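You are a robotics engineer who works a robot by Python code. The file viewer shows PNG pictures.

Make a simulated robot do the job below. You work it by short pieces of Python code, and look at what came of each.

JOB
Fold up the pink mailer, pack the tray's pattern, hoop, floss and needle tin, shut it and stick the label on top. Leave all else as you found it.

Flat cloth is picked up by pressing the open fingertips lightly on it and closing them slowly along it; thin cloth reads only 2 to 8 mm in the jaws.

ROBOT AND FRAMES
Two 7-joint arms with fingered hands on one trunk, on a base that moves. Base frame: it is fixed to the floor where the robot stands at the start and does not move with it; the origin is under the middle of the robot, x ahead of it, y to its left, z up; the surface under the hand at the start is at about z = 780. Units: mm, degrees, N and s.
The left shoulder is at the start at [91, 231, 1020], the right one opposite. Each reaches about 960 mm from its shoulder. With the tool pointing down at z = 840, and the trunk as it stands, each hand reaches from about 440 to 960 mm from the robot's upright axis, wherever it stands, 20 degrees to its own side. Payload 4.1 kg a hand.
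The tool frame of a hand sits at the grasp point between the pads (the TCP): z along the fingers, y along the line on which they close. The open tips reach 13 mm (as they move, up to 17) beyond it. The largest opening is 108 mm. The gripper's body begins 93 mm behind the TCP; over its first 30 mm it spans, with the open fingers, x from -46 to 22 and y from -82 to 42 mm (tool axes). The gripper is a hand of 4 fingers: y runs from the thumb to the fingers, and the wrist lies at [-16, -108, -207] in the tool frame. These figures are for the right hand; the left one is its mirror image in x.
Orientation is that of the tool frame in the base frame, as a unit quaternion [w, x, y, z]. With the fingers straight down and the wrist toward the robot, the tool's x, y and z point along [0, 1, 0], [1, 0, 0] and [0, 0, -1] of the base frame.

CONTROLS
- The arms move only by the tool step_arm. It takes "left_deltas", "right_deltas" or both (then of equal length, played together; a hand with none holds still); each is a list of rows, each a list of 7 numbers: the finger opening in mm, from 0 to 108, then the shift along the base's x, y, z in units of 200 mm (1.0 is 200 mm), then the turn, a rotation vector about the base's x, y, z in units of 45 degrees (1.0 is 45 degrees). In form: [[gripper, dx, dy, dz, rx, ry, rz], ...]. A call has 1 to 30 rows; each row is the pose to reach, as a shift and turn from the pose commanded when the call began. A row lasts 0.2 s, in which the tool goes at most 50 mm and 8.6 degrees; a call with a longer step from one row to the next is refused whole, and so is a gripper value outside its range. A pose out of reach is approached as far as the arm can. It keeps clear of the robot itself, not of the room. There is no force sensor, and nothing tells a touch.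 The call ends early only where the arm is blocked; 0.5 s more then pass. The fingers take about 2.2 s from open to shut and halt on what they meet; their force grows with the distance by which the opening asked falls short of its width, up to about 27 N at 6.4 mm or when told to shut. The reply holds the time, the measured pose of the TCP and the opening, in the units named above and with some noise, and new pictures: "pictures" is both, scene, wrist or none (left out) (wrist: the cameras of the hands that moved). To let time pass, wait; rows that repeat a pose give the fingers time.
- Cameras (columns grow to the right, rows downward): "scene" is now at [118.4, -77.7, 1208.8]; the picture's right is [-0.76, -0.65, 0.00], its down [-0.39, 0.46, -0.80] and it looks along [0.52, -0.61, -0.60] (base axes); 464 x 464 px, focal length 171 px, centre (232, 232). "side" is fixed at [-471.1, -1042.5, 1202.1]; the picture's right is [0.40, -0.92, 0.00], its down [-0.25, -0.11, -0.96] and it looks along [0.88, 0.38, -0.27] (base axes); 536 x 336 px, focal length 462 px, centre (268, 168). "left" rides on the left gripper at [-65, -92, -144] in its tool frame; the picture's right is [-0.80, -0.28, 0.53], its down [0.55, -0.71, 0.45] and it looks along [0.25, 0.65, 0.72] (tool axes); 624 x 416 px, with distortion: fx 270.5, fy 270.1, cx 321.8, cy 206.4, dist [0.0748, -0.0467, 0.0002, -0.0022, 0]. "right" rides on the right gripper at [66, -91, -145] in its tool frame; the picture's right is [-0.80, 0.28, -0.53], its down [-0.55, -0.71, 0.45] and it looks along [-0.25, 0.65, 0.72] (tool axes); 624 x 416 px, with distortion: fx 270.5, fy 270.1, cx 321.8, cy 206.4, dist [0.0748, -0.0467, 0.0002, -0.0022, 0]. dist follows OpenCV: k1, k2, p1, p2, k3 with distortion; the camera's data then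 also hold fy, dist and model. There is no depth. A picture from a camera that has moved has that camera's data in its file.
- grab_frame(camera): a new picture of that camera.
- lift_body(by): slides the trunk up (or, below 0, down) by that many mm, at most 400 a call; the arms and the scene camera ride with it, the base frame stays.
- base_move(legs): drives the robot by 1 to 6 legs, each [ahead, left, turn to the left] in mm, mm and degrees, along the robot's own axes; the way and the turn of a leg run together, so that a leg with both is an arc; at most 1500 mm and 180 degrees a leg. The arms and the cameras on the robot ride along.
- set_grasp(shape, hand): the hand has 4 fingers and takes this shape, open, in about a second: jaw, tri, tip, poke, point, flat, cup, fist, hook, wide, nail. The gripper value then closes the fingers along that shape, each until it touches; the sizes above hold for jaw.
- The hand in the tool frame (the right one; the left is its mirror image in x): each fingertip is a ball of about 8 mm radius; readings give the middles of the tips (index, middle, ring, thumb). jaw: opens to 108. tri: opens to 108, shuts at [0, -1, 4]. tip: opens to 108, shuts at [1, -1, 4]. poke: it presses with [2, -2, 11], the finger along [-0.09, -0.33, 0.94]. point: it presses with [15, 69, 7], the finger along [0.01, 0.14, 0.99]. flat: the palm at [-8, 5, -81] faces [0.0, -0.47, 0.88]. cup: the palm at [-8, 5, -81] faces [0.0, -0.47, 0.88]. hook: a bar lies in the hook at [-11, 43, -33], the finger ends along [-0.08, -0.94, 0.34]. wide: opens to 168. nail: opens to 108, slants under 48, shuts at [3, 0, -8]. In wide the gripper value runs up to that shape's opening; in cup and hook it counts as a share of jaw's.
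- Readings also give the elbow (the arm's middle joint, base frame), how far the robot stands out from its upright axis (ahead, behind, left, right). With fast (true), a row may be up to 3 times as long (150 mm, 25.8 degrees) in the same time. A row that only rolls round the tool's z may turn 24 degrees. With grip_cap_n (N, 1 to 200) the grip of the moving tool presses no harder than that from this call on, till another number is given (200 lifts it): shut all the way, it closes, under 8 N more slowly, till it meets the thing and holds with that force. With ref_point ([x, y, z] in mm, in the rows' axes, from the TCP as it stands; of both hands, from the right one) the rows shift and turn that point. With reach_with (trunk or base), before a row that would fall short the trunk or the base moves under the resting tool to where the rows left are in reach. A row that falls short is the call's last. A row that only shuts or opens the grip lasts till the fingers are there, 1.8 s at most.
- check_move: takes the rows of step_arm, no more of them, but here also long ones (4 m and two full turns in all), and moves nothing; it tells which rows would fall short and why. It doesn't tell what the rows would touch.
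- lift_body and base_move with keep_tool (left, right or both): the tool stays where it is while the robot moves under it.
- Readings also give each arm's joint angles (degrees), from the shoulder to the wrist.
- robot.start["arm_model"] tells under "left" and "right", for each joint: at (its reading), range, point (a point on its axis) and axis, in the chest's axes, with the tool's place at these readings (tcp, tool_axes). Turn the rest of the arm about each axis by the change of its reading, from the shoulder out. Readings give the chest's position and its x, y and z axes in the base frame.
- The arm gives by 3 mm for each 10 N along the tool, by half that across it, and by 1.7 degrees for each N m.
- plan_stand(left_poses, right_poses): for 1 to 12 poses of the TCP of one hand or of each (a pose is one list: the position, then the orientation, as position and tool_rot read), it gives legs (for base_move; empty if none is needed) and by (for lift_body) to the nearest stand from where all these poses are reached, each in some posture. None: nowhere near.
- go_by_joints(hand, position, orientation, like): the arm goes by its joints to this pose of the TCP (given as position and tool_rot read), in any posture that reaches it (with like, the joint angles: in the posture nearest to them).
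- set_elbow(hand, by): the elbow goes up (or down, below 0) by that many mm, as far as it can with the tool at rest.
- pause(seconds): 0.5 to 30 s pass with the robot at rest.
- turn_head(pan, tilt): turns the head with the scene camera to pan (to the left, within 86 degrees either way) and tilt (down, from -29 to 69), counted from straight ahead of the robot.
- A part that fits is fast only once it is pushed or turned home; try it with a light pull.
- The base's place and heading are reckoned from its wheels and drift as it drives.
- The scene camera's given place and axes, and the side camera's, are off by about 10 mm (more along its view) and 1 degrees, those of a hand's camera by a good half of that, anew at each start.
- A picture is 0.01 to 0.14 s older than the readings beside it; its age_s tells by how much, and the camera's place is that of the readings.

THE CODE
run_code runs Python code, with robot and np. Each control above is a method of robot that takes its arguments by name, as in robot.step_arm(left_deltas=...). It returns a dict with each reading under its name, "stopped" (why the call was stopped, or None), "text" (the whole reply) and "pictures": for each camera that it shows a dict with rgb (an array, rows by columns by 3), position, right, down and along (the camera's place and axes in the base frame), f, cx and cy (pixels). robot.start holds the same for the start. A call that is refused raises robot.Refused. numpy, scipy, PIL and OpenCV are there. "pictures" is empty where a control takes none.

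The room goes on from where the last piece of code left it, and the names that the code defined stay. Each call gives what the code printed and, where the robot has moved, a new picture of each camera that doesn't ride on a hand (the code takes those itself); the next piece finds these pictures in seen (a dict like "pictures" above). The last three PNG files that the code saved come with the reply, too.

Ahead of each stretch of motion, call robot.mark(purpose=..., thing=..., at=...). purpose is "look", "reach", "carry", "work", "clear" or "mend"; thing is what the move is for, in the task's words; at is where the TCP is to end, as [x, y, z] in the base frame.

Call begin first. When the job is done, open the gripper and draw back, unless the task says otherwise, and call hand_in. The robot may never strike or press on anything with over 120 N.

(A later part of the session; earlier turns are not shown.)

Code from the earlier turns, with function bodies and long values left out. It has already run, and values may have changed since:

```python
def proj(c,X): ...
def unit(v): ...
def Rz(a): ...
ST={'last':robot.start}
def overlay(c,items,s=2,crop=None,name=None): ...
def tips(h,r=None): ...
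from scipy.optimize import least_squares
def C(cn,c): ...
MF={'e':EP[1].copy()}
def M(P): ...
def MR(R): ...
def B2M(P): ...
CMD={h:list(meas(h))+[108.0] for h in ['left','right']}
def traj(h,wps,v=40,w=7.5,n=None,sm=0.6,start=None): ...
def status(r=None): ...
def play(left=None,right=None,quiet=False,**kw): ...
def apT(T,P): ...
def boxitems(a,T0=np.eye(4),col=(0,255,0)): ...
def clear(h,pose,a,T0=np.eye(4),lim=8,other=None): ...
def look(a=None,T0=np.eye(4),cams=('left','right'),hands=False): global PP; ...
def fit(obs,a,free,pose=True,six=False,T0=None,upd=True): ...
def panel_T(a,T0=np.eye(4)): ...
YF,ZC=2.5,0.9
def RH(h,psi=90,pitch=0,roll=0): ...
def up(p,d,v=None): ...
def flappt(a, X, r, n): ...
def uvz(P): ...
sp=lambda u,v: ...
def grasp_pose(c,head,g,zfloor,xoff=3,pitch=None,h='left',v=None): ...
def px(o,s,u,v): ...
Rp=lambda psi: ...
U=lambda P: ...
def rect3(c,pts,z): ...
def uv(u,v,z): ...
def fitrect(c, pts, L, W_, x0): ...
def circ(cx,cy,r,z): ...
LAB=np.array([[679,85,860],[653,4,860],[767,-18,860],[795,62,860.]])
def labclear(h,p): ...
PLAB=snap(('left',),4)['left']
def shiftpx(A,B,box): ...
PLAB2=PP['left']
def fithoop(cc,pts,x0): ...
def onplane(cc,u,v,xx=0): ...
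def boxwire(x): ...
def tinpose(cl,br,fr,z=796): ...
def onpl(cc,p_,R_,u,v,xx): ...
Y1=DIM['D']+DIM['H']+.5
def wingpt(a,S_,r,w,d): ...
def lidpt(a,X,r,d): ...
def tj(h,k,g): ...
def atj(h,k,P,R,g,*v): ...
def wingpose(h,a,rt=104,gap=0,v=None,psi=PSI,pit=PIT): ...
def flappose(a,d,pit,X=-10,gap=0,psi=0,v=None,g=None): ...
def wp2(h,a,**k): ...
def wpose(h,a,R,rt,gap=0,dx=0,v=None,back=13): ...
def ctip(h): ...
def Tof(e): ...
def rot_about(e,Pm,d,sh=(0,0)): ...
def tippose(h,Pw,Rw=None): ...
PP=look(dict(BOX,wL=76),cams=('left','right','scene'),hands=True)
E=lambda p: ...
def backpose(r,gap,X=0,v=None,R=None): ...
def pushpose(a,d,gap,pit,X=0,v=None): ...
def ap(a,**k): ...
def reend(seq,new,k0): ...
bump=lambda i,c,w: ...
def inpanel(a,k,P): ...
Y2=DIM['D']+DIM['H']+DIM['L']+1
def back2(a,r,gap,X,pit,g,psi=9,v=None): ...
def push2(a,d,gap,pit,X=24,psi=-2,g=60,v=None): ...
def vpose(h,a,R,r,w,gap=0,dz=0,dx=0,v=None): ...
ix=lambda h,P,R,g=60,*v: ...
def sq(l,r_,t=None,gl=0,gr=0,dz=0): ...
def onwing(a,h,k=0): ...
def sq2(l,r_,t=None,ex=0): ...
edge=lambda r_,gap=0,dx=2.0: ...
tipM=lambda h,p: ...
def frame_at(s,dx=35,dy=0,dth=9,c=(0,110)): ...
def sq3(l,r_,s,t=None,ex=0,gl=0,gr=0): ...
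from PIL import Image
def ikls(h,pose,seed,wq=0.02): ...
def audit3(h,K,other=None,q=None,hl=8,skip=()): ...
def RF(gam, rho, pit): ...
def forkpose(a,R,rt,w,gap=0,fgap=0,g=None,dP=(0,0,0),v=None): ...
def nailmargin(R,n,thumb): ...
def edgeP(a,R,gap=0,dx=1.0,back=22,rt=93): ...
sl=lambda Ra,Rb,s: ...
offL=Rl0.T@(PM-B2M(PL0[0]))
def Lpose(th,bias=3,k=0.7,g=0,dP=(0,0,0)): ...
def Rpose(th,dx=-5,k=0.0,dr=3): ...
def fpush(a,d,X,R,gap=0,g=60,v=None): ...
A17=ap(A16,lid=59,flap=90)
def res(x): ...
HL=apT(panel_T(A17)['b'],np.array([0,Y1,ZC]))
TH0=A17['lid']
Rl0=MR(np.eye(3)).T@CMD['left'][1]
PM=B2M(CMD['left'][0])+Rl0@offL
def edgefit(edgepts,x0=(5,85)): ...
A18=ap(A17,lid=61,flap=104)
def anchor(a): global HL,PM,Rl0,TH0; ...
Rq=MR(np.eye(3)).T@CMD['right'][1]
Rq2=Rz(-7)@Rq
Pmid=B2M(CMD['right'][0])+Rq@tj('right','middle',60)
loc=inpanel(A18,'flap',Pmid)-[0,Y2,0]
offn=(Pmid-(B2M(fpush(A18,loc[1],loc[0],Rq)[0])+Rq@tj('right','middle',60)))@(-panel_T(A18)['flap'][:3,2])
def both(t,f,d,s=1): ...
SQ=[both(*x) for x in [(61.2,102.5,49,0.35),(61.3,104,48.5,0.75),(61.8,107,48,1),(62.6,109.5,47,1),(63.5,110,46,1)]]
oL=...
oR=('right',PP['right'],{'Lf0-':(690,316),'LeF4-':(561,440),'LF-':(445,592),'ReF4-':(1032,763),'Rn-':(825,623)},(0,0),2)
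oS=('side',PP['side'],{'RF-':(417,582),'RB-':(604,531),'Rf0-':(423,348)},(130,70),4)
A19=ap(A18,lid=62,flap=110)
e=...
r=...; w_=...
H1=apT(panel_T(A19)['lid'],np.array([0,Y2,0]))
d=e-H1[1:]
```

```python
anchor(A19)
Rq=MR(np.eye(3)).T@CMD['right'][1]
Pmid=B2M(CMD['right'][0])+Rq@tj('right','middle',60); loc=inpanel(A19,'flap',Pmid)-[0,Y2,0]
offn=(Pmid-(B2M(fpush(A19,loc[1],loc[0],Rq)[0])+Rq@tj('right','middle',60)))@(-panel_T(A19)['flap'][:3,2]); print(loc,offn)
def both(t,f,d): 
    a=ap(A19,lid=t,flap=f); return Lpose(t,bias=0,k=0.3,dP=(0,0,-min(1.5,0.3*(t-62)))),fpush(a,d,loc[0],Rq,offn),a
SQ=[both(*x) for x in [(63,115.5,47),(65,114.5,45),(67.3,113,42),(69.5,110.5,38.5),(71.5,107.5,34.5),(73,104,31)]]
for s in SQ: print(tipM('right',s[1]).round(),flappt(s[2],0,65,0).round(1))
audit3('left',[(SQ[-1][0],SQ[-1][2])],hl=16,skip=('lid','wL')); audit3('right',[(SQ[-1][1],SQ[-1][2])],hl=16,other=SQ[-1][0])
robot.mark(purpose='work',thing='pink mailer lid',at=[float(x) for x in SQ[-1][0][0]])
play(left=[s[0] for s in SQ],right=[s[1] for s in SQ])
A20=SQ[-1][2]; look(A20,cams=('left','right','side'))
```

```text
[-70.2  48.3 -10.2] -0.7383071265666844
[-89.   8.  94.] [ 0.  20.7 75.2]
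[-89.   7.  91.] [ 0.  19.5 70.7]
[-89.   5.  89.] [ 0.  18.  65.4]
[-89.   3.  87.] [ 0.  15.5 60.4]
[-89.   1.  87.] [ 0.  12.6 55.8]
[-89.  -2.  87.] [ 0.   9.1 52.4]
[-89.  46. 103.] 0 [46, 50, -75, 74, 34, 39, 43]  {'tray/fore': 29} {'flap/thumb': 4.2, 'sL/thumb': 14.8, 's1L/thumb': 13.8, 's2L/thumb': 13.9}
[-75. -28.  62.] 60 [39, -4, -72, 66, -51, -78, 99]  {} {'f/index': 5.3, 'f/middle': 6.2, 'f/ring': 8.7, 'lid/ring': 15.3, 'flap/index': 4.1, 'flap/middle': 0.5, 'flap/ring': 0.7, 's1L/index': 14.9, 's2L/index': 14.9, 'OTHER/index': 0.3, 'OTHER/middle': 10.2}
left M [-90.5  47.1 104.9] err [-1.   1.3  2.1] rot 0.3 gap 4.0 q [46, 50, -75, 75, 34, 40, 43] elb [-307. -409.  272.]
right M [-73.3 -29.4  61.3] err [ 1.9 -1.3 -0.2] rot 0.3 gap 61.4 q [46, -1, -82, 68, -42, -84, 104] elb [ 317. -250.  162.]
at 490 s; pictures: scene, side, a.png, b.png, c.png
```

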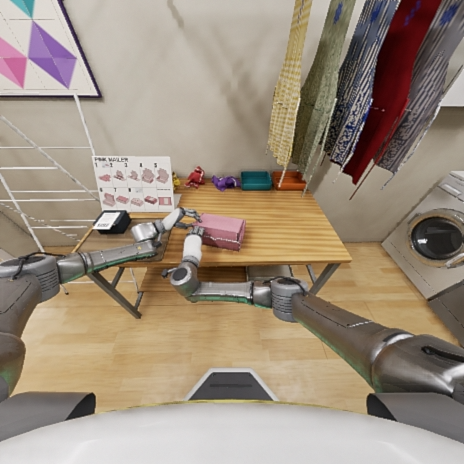

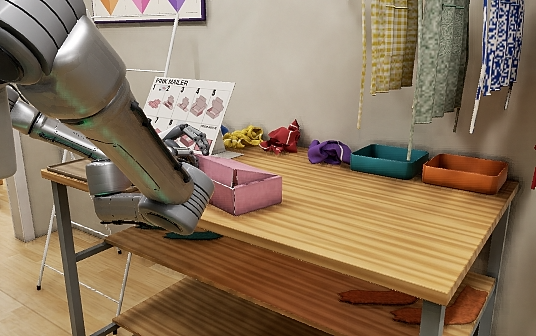

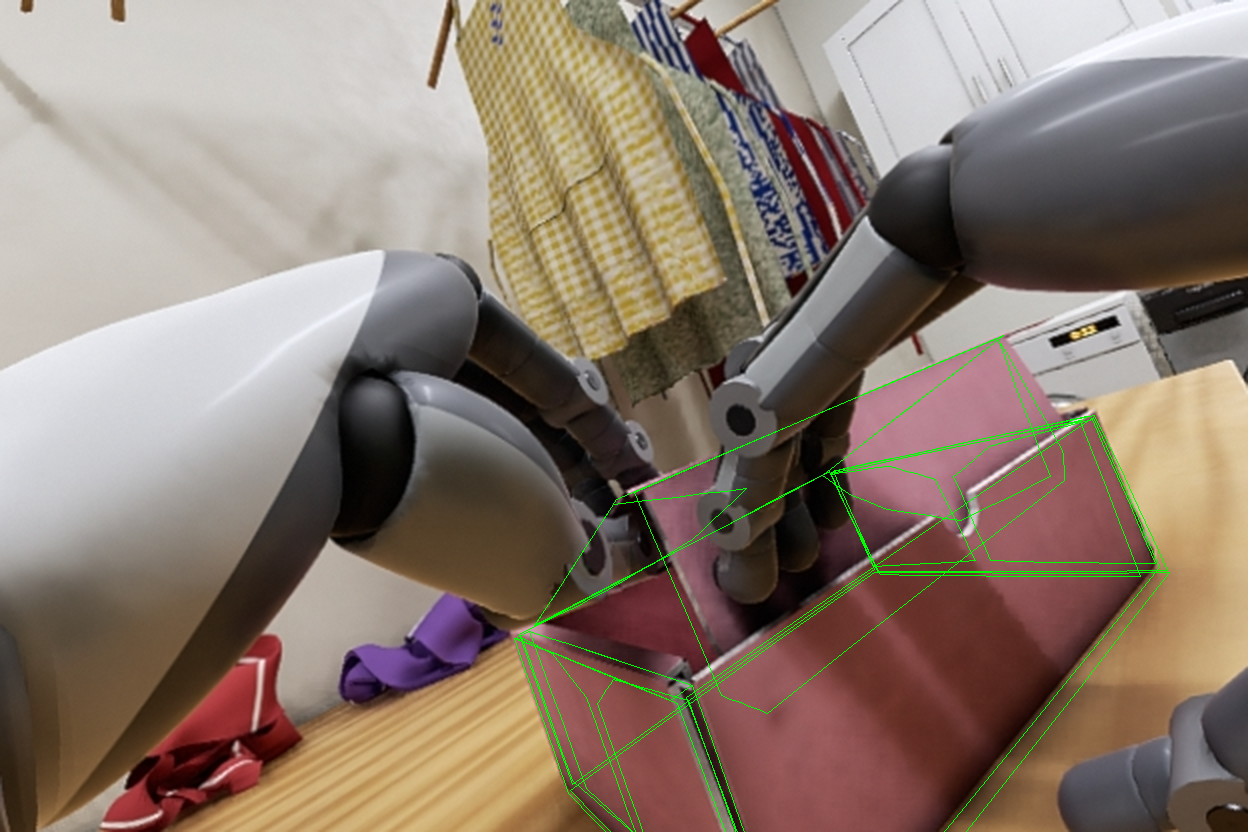

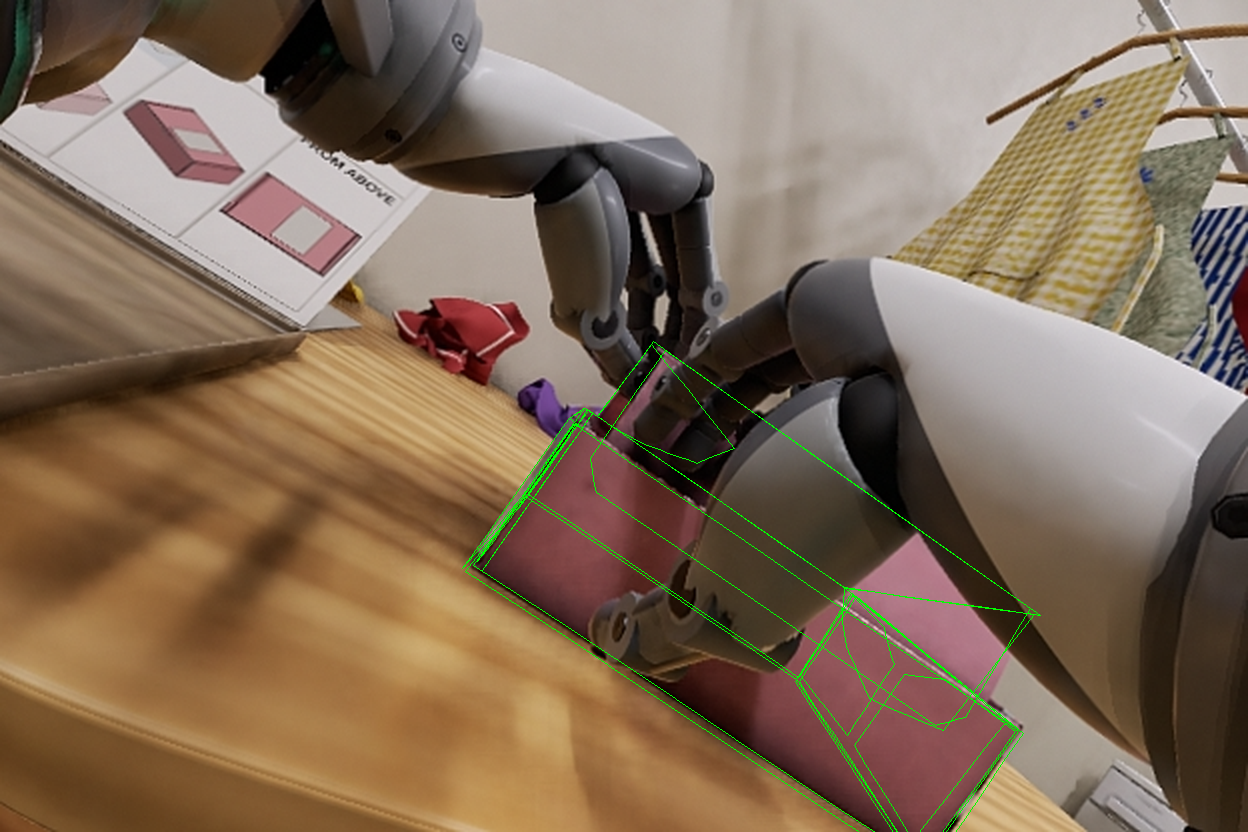

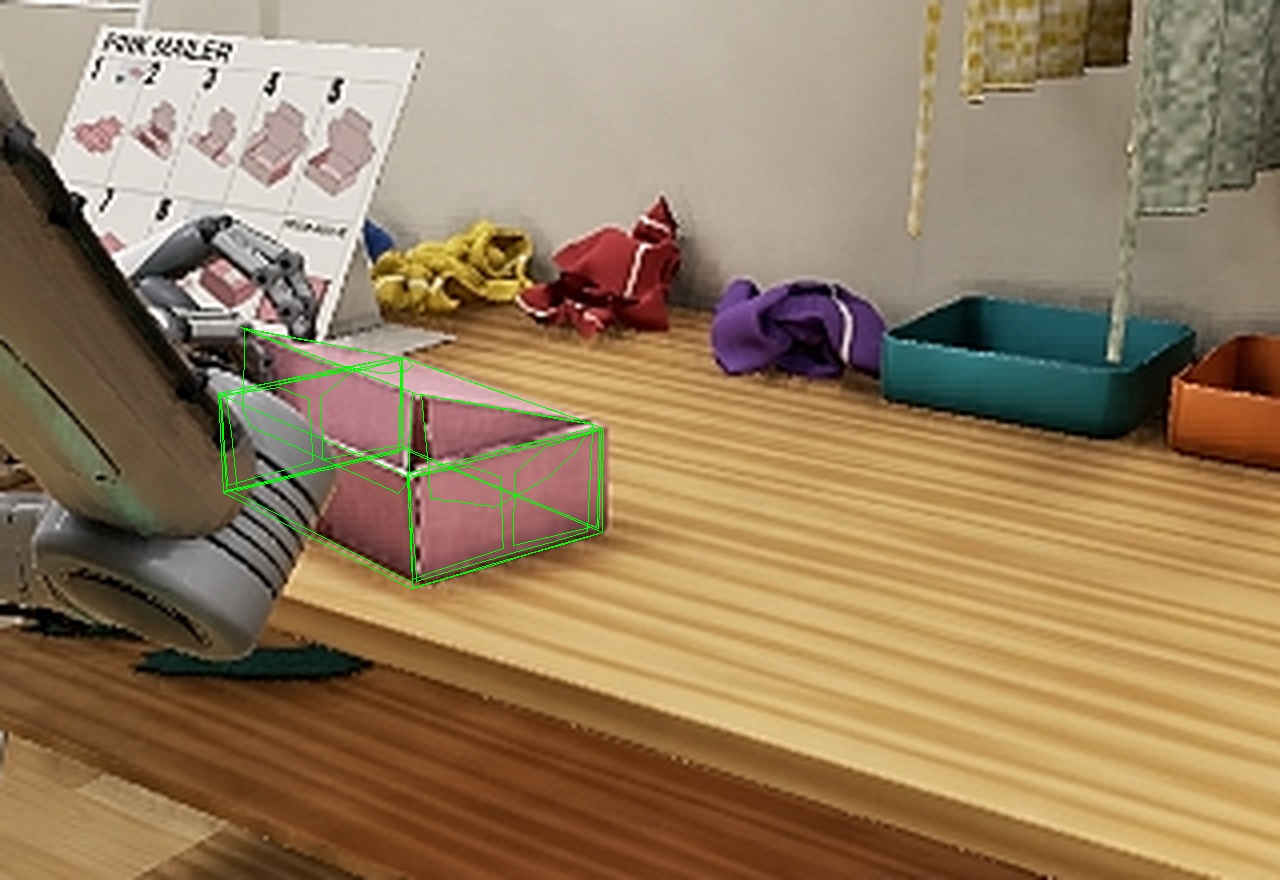

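```python
A20=ap(A20,flap=97,lid=72.5)
RT_=RH('right',14,46,0)
def lpress(a,X,r,gap=0,R=RT_,g=60,v=None): return atj('right','middle',lidpt(a,X,r,8.6+gap),R,g,*([v] if v else []))
WR=[ix('right',[-86,-13,100],Rq,60,14),ix('right',[-66,-10,132],sl(Rq,RT_,0.5),60,24),up(lpress(A20,-8,128,14),[0,-6,0],24),lpress(A20,0,126,0)+(10,)]
tR=traj('right',WR); print(len(tR))
for p in tR: print(tipM('right',p).round(),{str(k):v for k,v in clear('right',p,A20,lim=8,other=tuple(CMD['left'])).items()})
# left release: thumb follows the wing round its hinge while the fingers lift
Rl=MR(np.eye(3)).T@CMD['left'][1]; T0_=B2M(CMD['left'][0])+Rl@tj('left','thumb',3); print(T0_,B2M(tips('left')[3]),inpanel(A20,'lid',T0_)-[0,Y1,0])
rT=(inpanel(A20,'lid',T0_)-[0,Y1,0])[1]
offT=T0_-wingpt(ap(A20,wL=173),'L',rT,11.5,8.5)
rel=[atj('left','thumb',wingpt(ap(A20,wL=l),'L',rT,w,8.5+gp)+offT*k,Rl,g_) for l,w,gp,k,g_ in [(170,11.5,0,1,8),(150,10,0,1,16),(125,9,0,0.7,24),(100,8,0,0.4,30),(90,7,3,0,34),(90,5,14,0,38),(90,0,30,0,42)]]
for p,l in zip(rel,[170,150,125,100,90,90,90]): print(B2M(p[0]+p[1]@tj('left','thumb',p[2])).round(1),{str(k):v for k,v in clear('left',p,ap(A20,wL=l),lim=7).items()})
audit3('left',[(rel[3],A20),(rel[-1],A20)],hl=0)
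```

```text
8
[-87.  -6.  93.] {'flap/index': 5.2, 'flap/middle': 1.8, 'flap/ring': 2.3, 'OTHER/index': 2.9}
[-82. -11. 105.] {}
[-71. -10. 122.] {}
[-56.  -0. 132.] {'lid/middle': 7.2, 'flap/middle': 7.1}
[-40.  14. 134.] {'lid/index': 5.0, 'lid/middle': 6.5, 'flap/index': 5.1, 'flap/middle': 6.6}
[-27.  25. 132.] {'lid/index': 6.1, 'flap/index': 7.6}
[-21.  29. 126.] {'lid/index': 1.3, 'lid/middle': 3.7, 'lid/ring': 6.6, 'flap/index': 6.1}
[-18.  30. 122.] {'lid/index': -2.3, 'lid/middle': 0.0, 'lid/ring': 2.9, 'flap/index': 4.0}
[-90.4  41.2  93.1] [-90.3  42.5  94.8] [-90.4 110.7  16.4]
[-90.9  41.   92.6] {'lid/index': -2.9, 'lid/middle': -1.9, 'lid/ring': 0.2, 'flap/thumb': 6.2, 'wL/index': 2.0, 'wL/middle': 0.7, 'wL/ring': 0.4, 'wL/thumb': 4.8}
[-96.7  40.4  90.8] {'lid/index': 2.3, 'lid/middle': 3.4, 'lid/ring': 5.8, 'wL/ring': 6.0, 'wL/thumb': 2.7}
[-104.2   41.    92.5] {'wL/thumb': -0.4}
[-110.5   42.5   96.9] {'lid/thumb': 4.2, 'wL/thumb': -2.0}
[-116.3   44.   101.1] {'lid/thumb': 4.3, 'wL/thumb': 1.8}
[-127.3   44.6  103. ] {}
[-143.3   46.2  107.7] {}
[-104.   52.  118.] 30 [48, 50, -77, 72, 34, 41, 45]  {} {}
[-135.   58.  134.] 42 [50, 52, -79, 68, 33, 45, 49]  {} {}
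at 490 s; pictures: none, as the robot has not moved
```

```python
WR=[ix('right',[-86,-14,101],Rq,60,14),ix('right',[-66,-13,138],sl(Rq,RT_,0.5),60,24),up(lpress(A20,-8,128,21),[0,-6,0],24),lpress(A20,0,126,2.0)+(10,)]
tR=traj('right',WR)
robot.mark(purpose='reach',thing='pink mailer lid',at=[float(x) for x in tR[-1][0]])
play(right=tR,quiet=True)
robot.mark(purpose='clear',thing='pink mailer lid',at=[float(x) for x in rel[-1][0]])
play(left=rel,grip_cap_n=200)
look(ap(A20,wL=90),cams=('left','right','side'))
```

```text
left M [-133.8   59.4  132.4] err [ 0.8  1.2 -1.2] rot 0.6 gap 39.3 q [50, 52, -78, 69, 33, 45, 50] elb [-316. -404.  300.]
right M [-1.2  4.5 98.4] err [ 1.4 -0.2 -0.6] rot 0.2 gap 61.7 q [45, 14, -78, 87, -39, -81, 97] elb [ 406. -207.  168.]
at 495 s; pictures: scene, side, a.png, b.png, c.png
```

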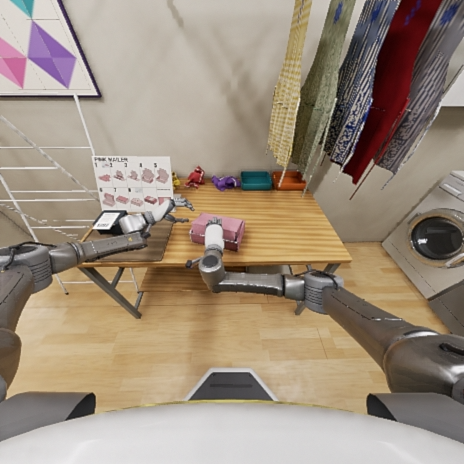

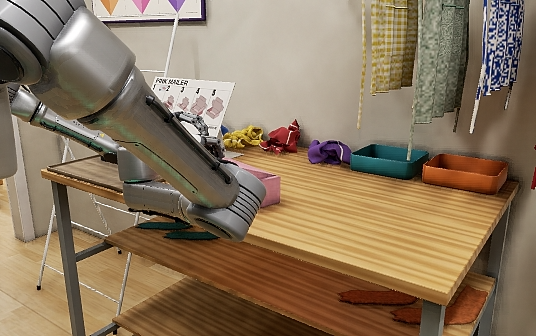

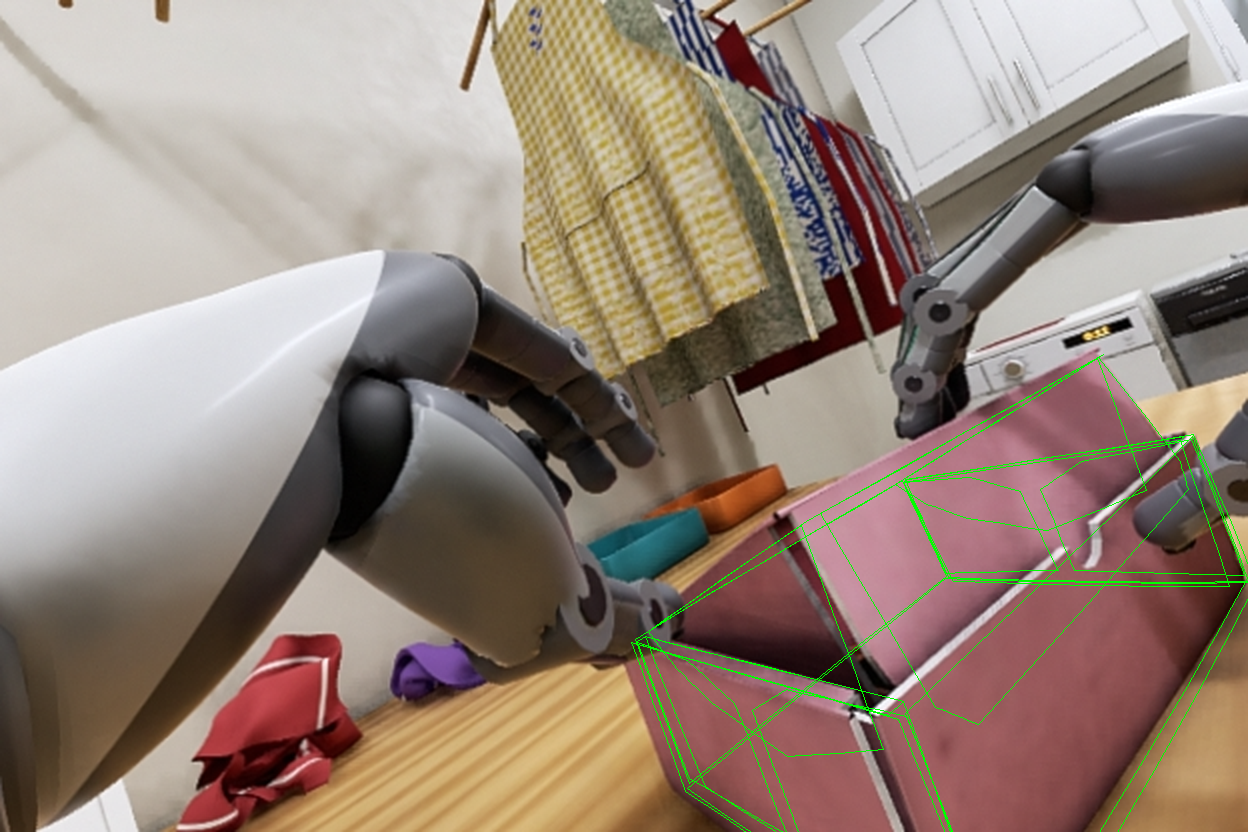

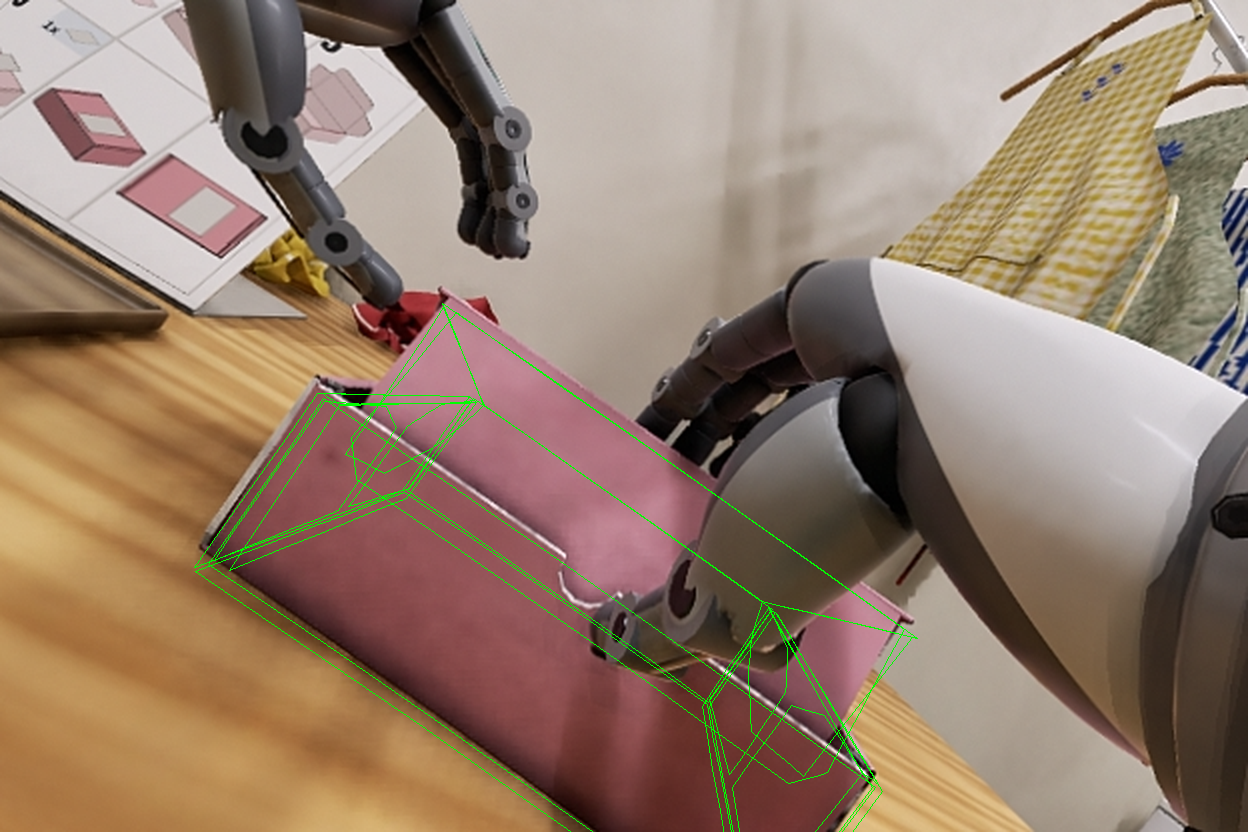

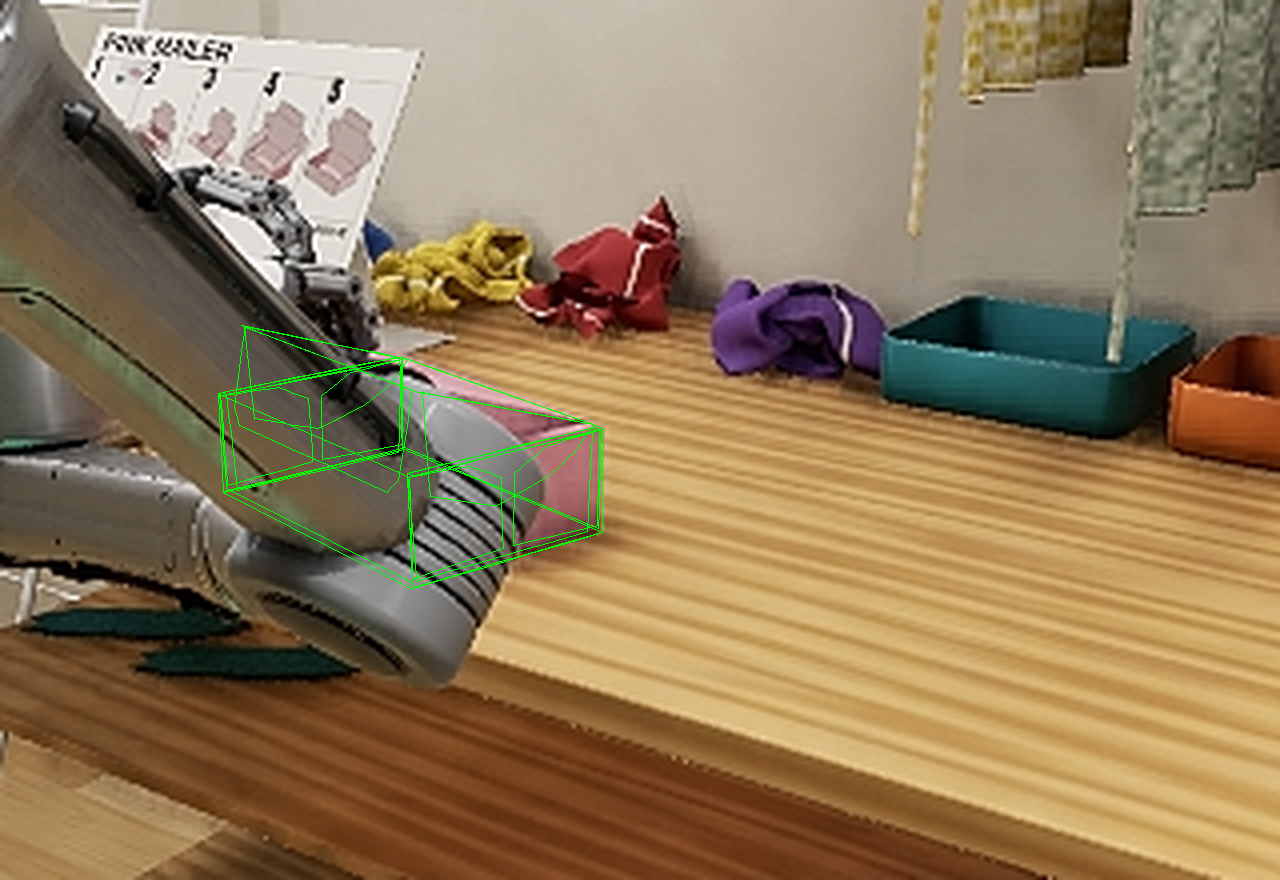

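```python
look(None,cams=('left','right','scene'))
oL=('left',PP['left'],{'Lf0-':(789,513),'Rf0-':(1096,353),'ReF4-':(1192,438),'Rn-':(1098,528),'Ln-':(1064,549),'LeF4=':(872,712),'LoF-':(851,712),'Lw3=':(776,526)},(0,0),2)
oR=('right',PP['right'],{'Lf0-':(446,297),'Rf0-':(903,621),'LeF4-':(320,385),'LF-':(200,546),'ReF4-':(874,777),'Ln-':(563,557)},(0,0),2)
A21=ap(A20,wL=105)
fit([oL,oR],A21,['lid','f'])
cam=C('left',PP['left'])
for l in (90,100,110,120): print(l,[np.round(2*np.array(proj(cam,M(wingpt(ap(A21,wL=l),'L',137-22*w/61,w,0))))).tolist() for w in (0,20,40,61)])
Image.fromarray(PP['left']['rgb'][230:390,320:520]).resize((1200,960),Image.LANCZOS).save('c.png')
```

```text
pose [ 503.4 -447.7  -30.1] shift in M [-4.7  1.4] dth -2.5 {'lid': np.float64(71.7), 'f': np.float64(89.7)} 
 rms 2.71 [(('left', 'ReF4-'), [2.8, 0.3]), (('left', 'LoF-'), [3.9, 3.3]), (('left', 'Lw3='), [-2.7, 0.9]), (('right', 'Lf0-'), [6.4, 4.0]), (('right', 'LeF4-'), [2.2, 3.0]), (('right', 'LF-'), [-0.4, 6.7]), (('right', 'ReF4-'), [-3.1, 4.2])]
90 [[767.0, 531.0], [795.0, 599.0], [824.0, 670.0], [856.0, 747.0]]
100 [[768.0, 531.0], [803.0, 594.0], [839.0, 657.0], [877.0, 723.0]]
110 [[768.0, 531.0], [810.0, 586.0], [851.0, 640.0], [893.0, 696.0]]
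120 [[769.0, 532.0], [814.0, 578.0], [859.0, 622.0], [903.0, 666.0]]
at 495 s; pictures: a.png, b.png, c.png
```

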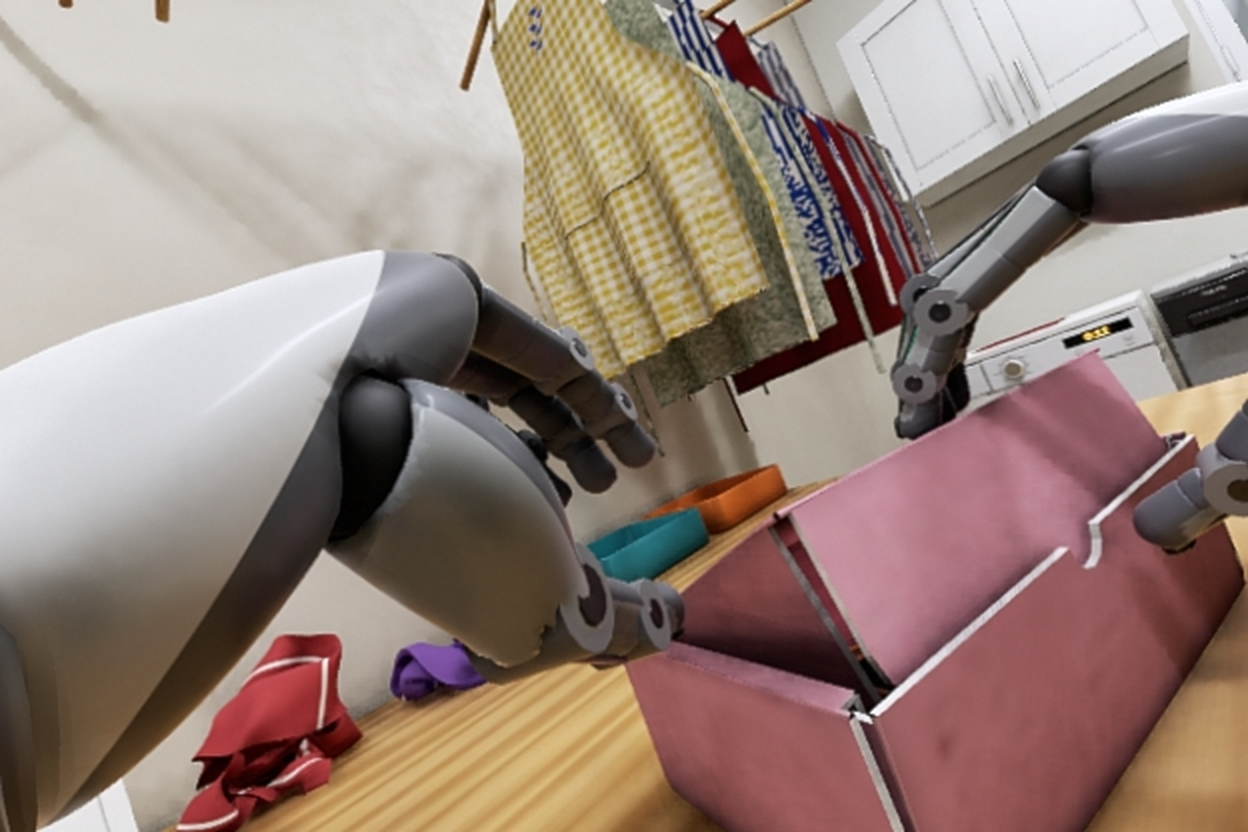

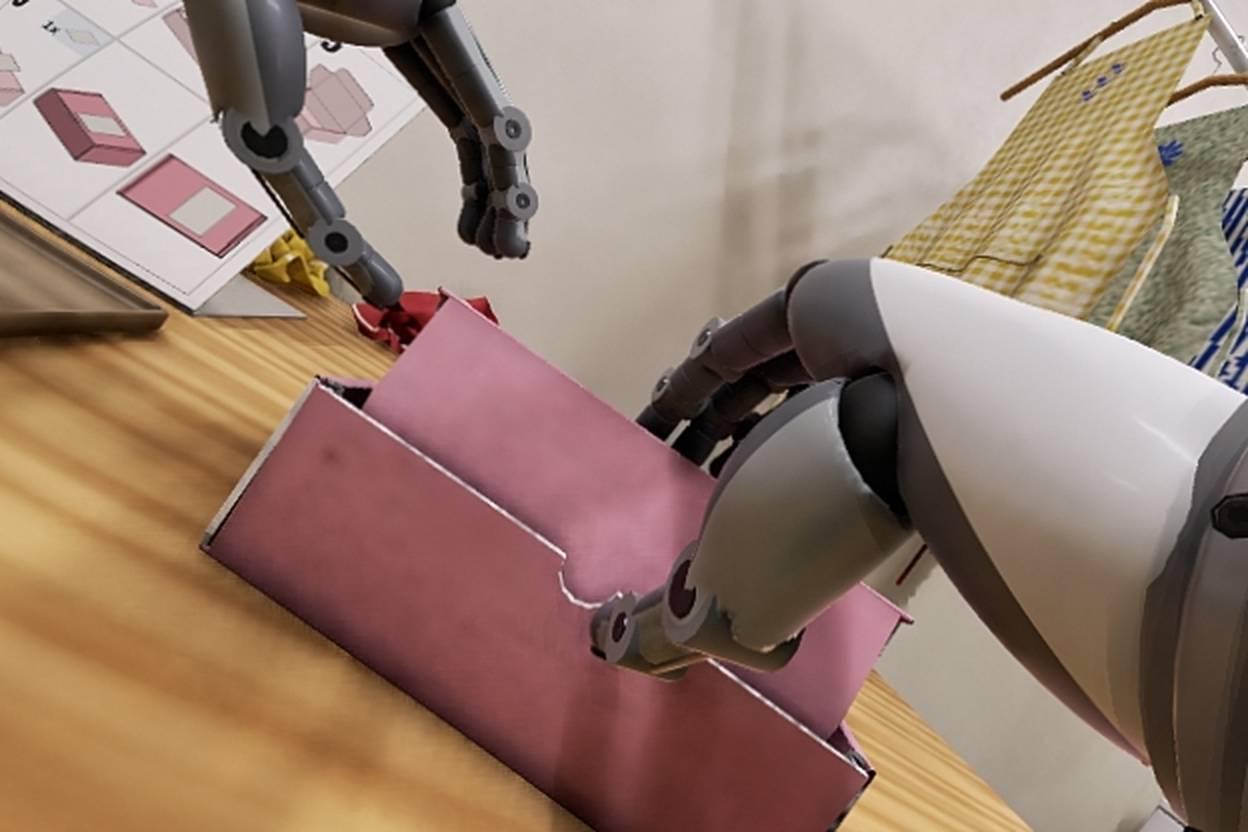

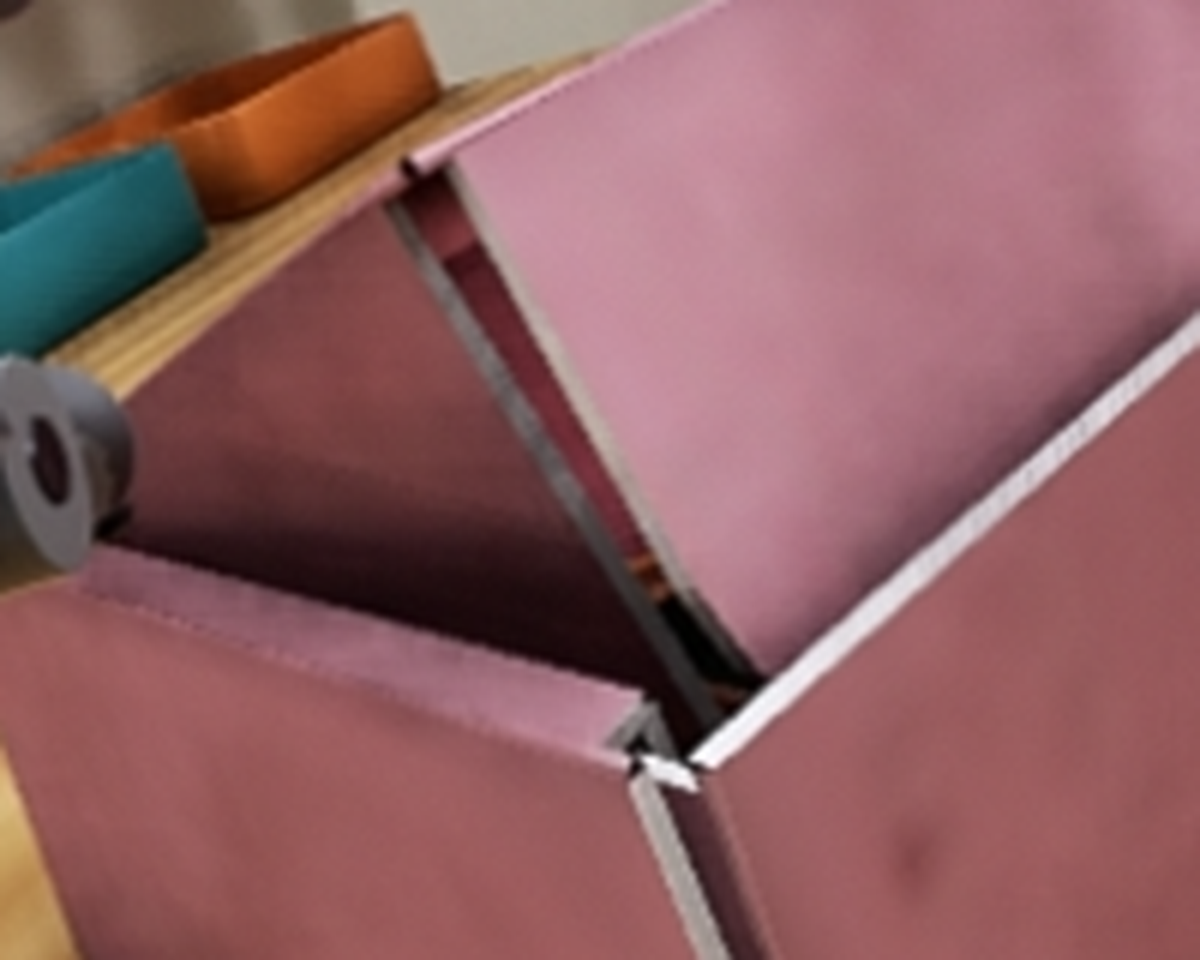

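```python
import inspect
print(A21, MF['e'])
status()
look(A21)
```

```text
{'f': 89.68968133806482, 'b': 88.5, 'lid': 71.66831781432096, 'flap': 97, 'wL': 105, 'wR': 90, 'eFL': 90, 'eFR': 90, 'eBL': 90, 'eBR': 90, 'sL': 90, 's1L': 90, 's2L': 90, 'sR': 90, 's1R': 90, 's2R': 90} [ 503.4 -447.7  -30.1]
left M [-131.6   52.3  132.4] err [ 0.8  1.2 -1.2] rot 0.6 gap 39.3 q [50, 52, -78, 69, 33, 45, 50] elb [-293. -418.  300.]
right M [ 3.3  3.3 98.4] err [ 1.4 -0.2 -0.6] rot 0.2 gap 61.7 q [45, 14, -78, 87, -39, -81, 97] elb [ 419. -191.  168.]
at 495 s; pictures: a.png, b.png
```

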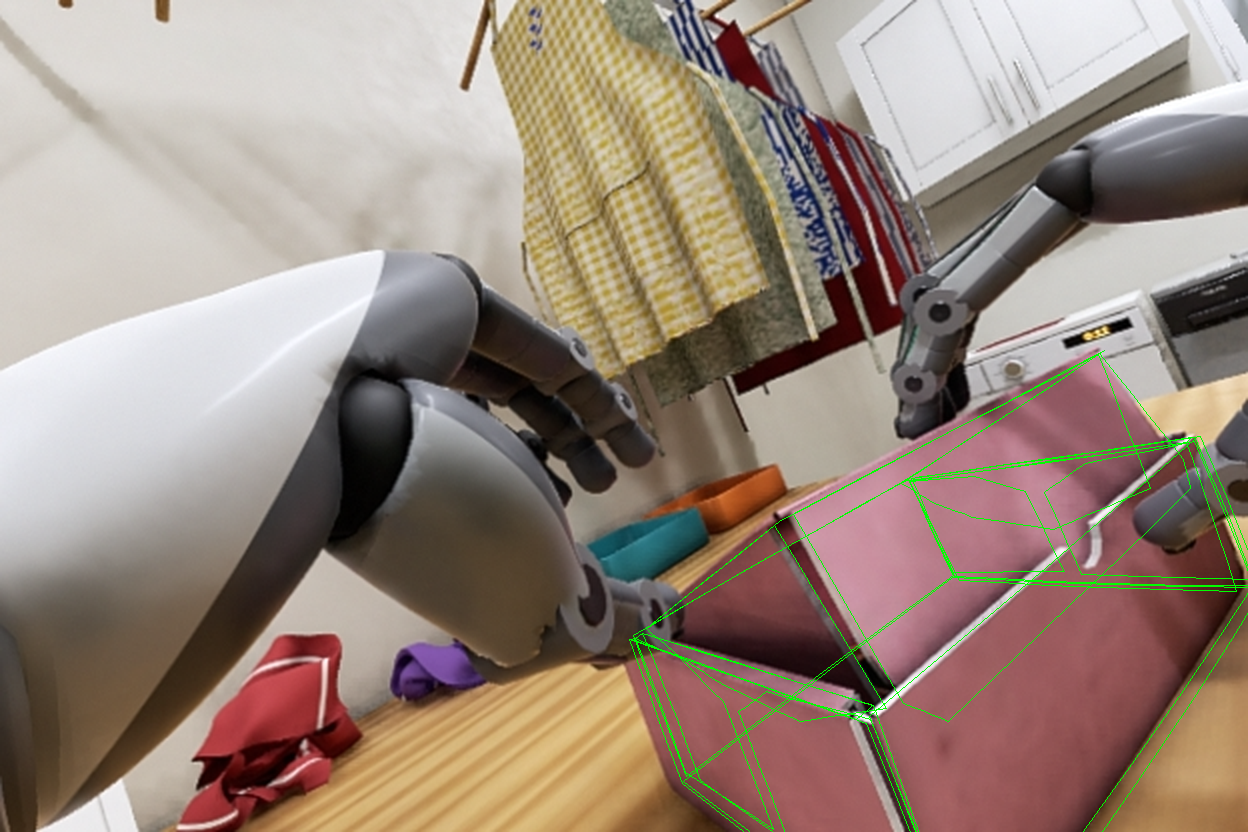

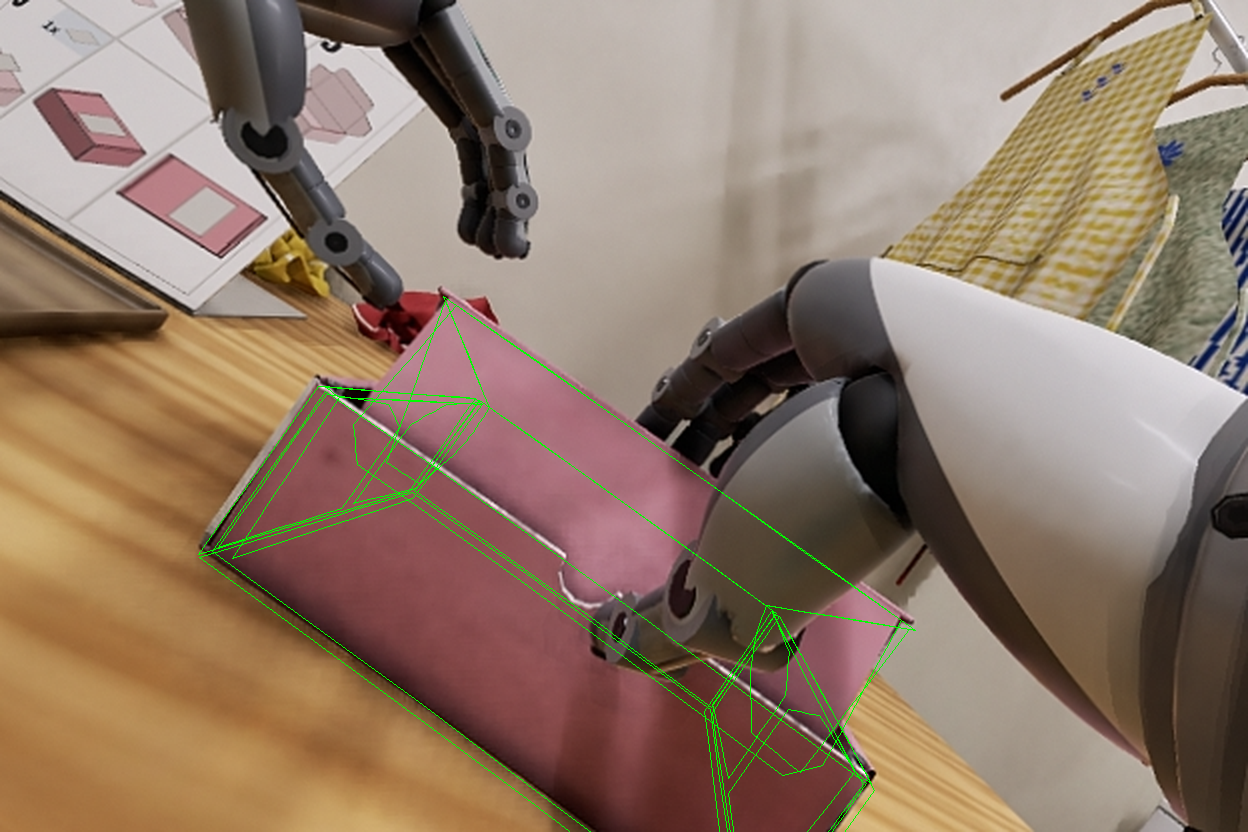

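```python
print(type(PLAB), PLAB.keys() if hasattr(PLAB,'keys') else None)
print(LAB)
from PIL import Image
def sv(rgb,name,s=2,crop=None):
    im=Image.fromarray(np.array(rgb).astype(np.uint8))
    if crop: im=im.crop(crop)
    im.resize((int(im.width*s),int(im.height*s)),Image.LANCZOS).save(name)
for P_,nm in [(PLAB,'a.png'),(PLAB2,'b.png')]:
    p_=P_['left'] if 'left' in P_ else P_
    sv(p_['rgb'],nm,2)
    print(p_['position'],p_['along'])
sv(PP['scene']['rgb'],'c.png',2.5)
print(ST['last']['text'])
```

```text
<class 'dict'> dict_keys(['position', 'right', 'down', 'along', 'f', 'cx', 'cy', 'fy', 'dist', 'model', 'age_s', 'rgb'])
[[679.  85. 860.]
 [653.   4. 860.]
 [767. -18. 860.]
 [795.  62. 860.]]
[626.  -25.2 968.8] [ 0.1  0.7 -0.7]
[622.8  -4.3 941.7] [-0.1  0.7 -0.7]
time_s: 495.0
left_position: [614.7, -360.1, 912.8]
left_tool_rot: [0.471, 0.864, 0.175, -0.024]
left_finger_gap: 39.3
left_shape: jaw
left_fingertips: [[-8.4, 28.4, 4.8], [8.6, 29.2, 4.0], [28.3, 29.0, 0.2], [1.2, -29.4, 2.9]]
left_joint angles: [49.8, 52.5, -78.2, 69.2, 33.0, 44.8, 49.7]
left_elbow: [288.3, 15.6, 1080.5]
right_position: [504.6, -452.2, 878.8]
right_tool_rot: [0.308, 0.723, 0.569, 0.243]
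right_finger_gap: 61.7
right_shape: jaw
right_fingertips: [[9.3, 38.2, 4.7], [-10.6, 37.8, 4.7], [-27.5, 38.1, 1.6], [-3.8, -38.8, 2.3]]
right_joint angles: [44.9, 13.5, -77.7, 87.1, -38.6, -80.6, 97.0]
right_elbow: [128.1, -715.0, 948.6]
left joints allow a turn about the tool's z of: [50.0, -210.0]
trunk travel left (down, up): [-719.0, 221.0]
robot x, y, heading: [-157.6, -374.4, -13.9]
stands out: [799.0, 289.0, 558.0, 326.0]
chest position: [-152.7, -372.2, 1211.3]
chest axes: [[0.9711, -0.2388, -0.0043], [0.2388, 0.9711, -0.0015], [0.0045, 0.0004, 1.0]]
head pan, tilt: [0.0, 44.9]
at 495 s; pictures: a.png, b.png, c.png
```

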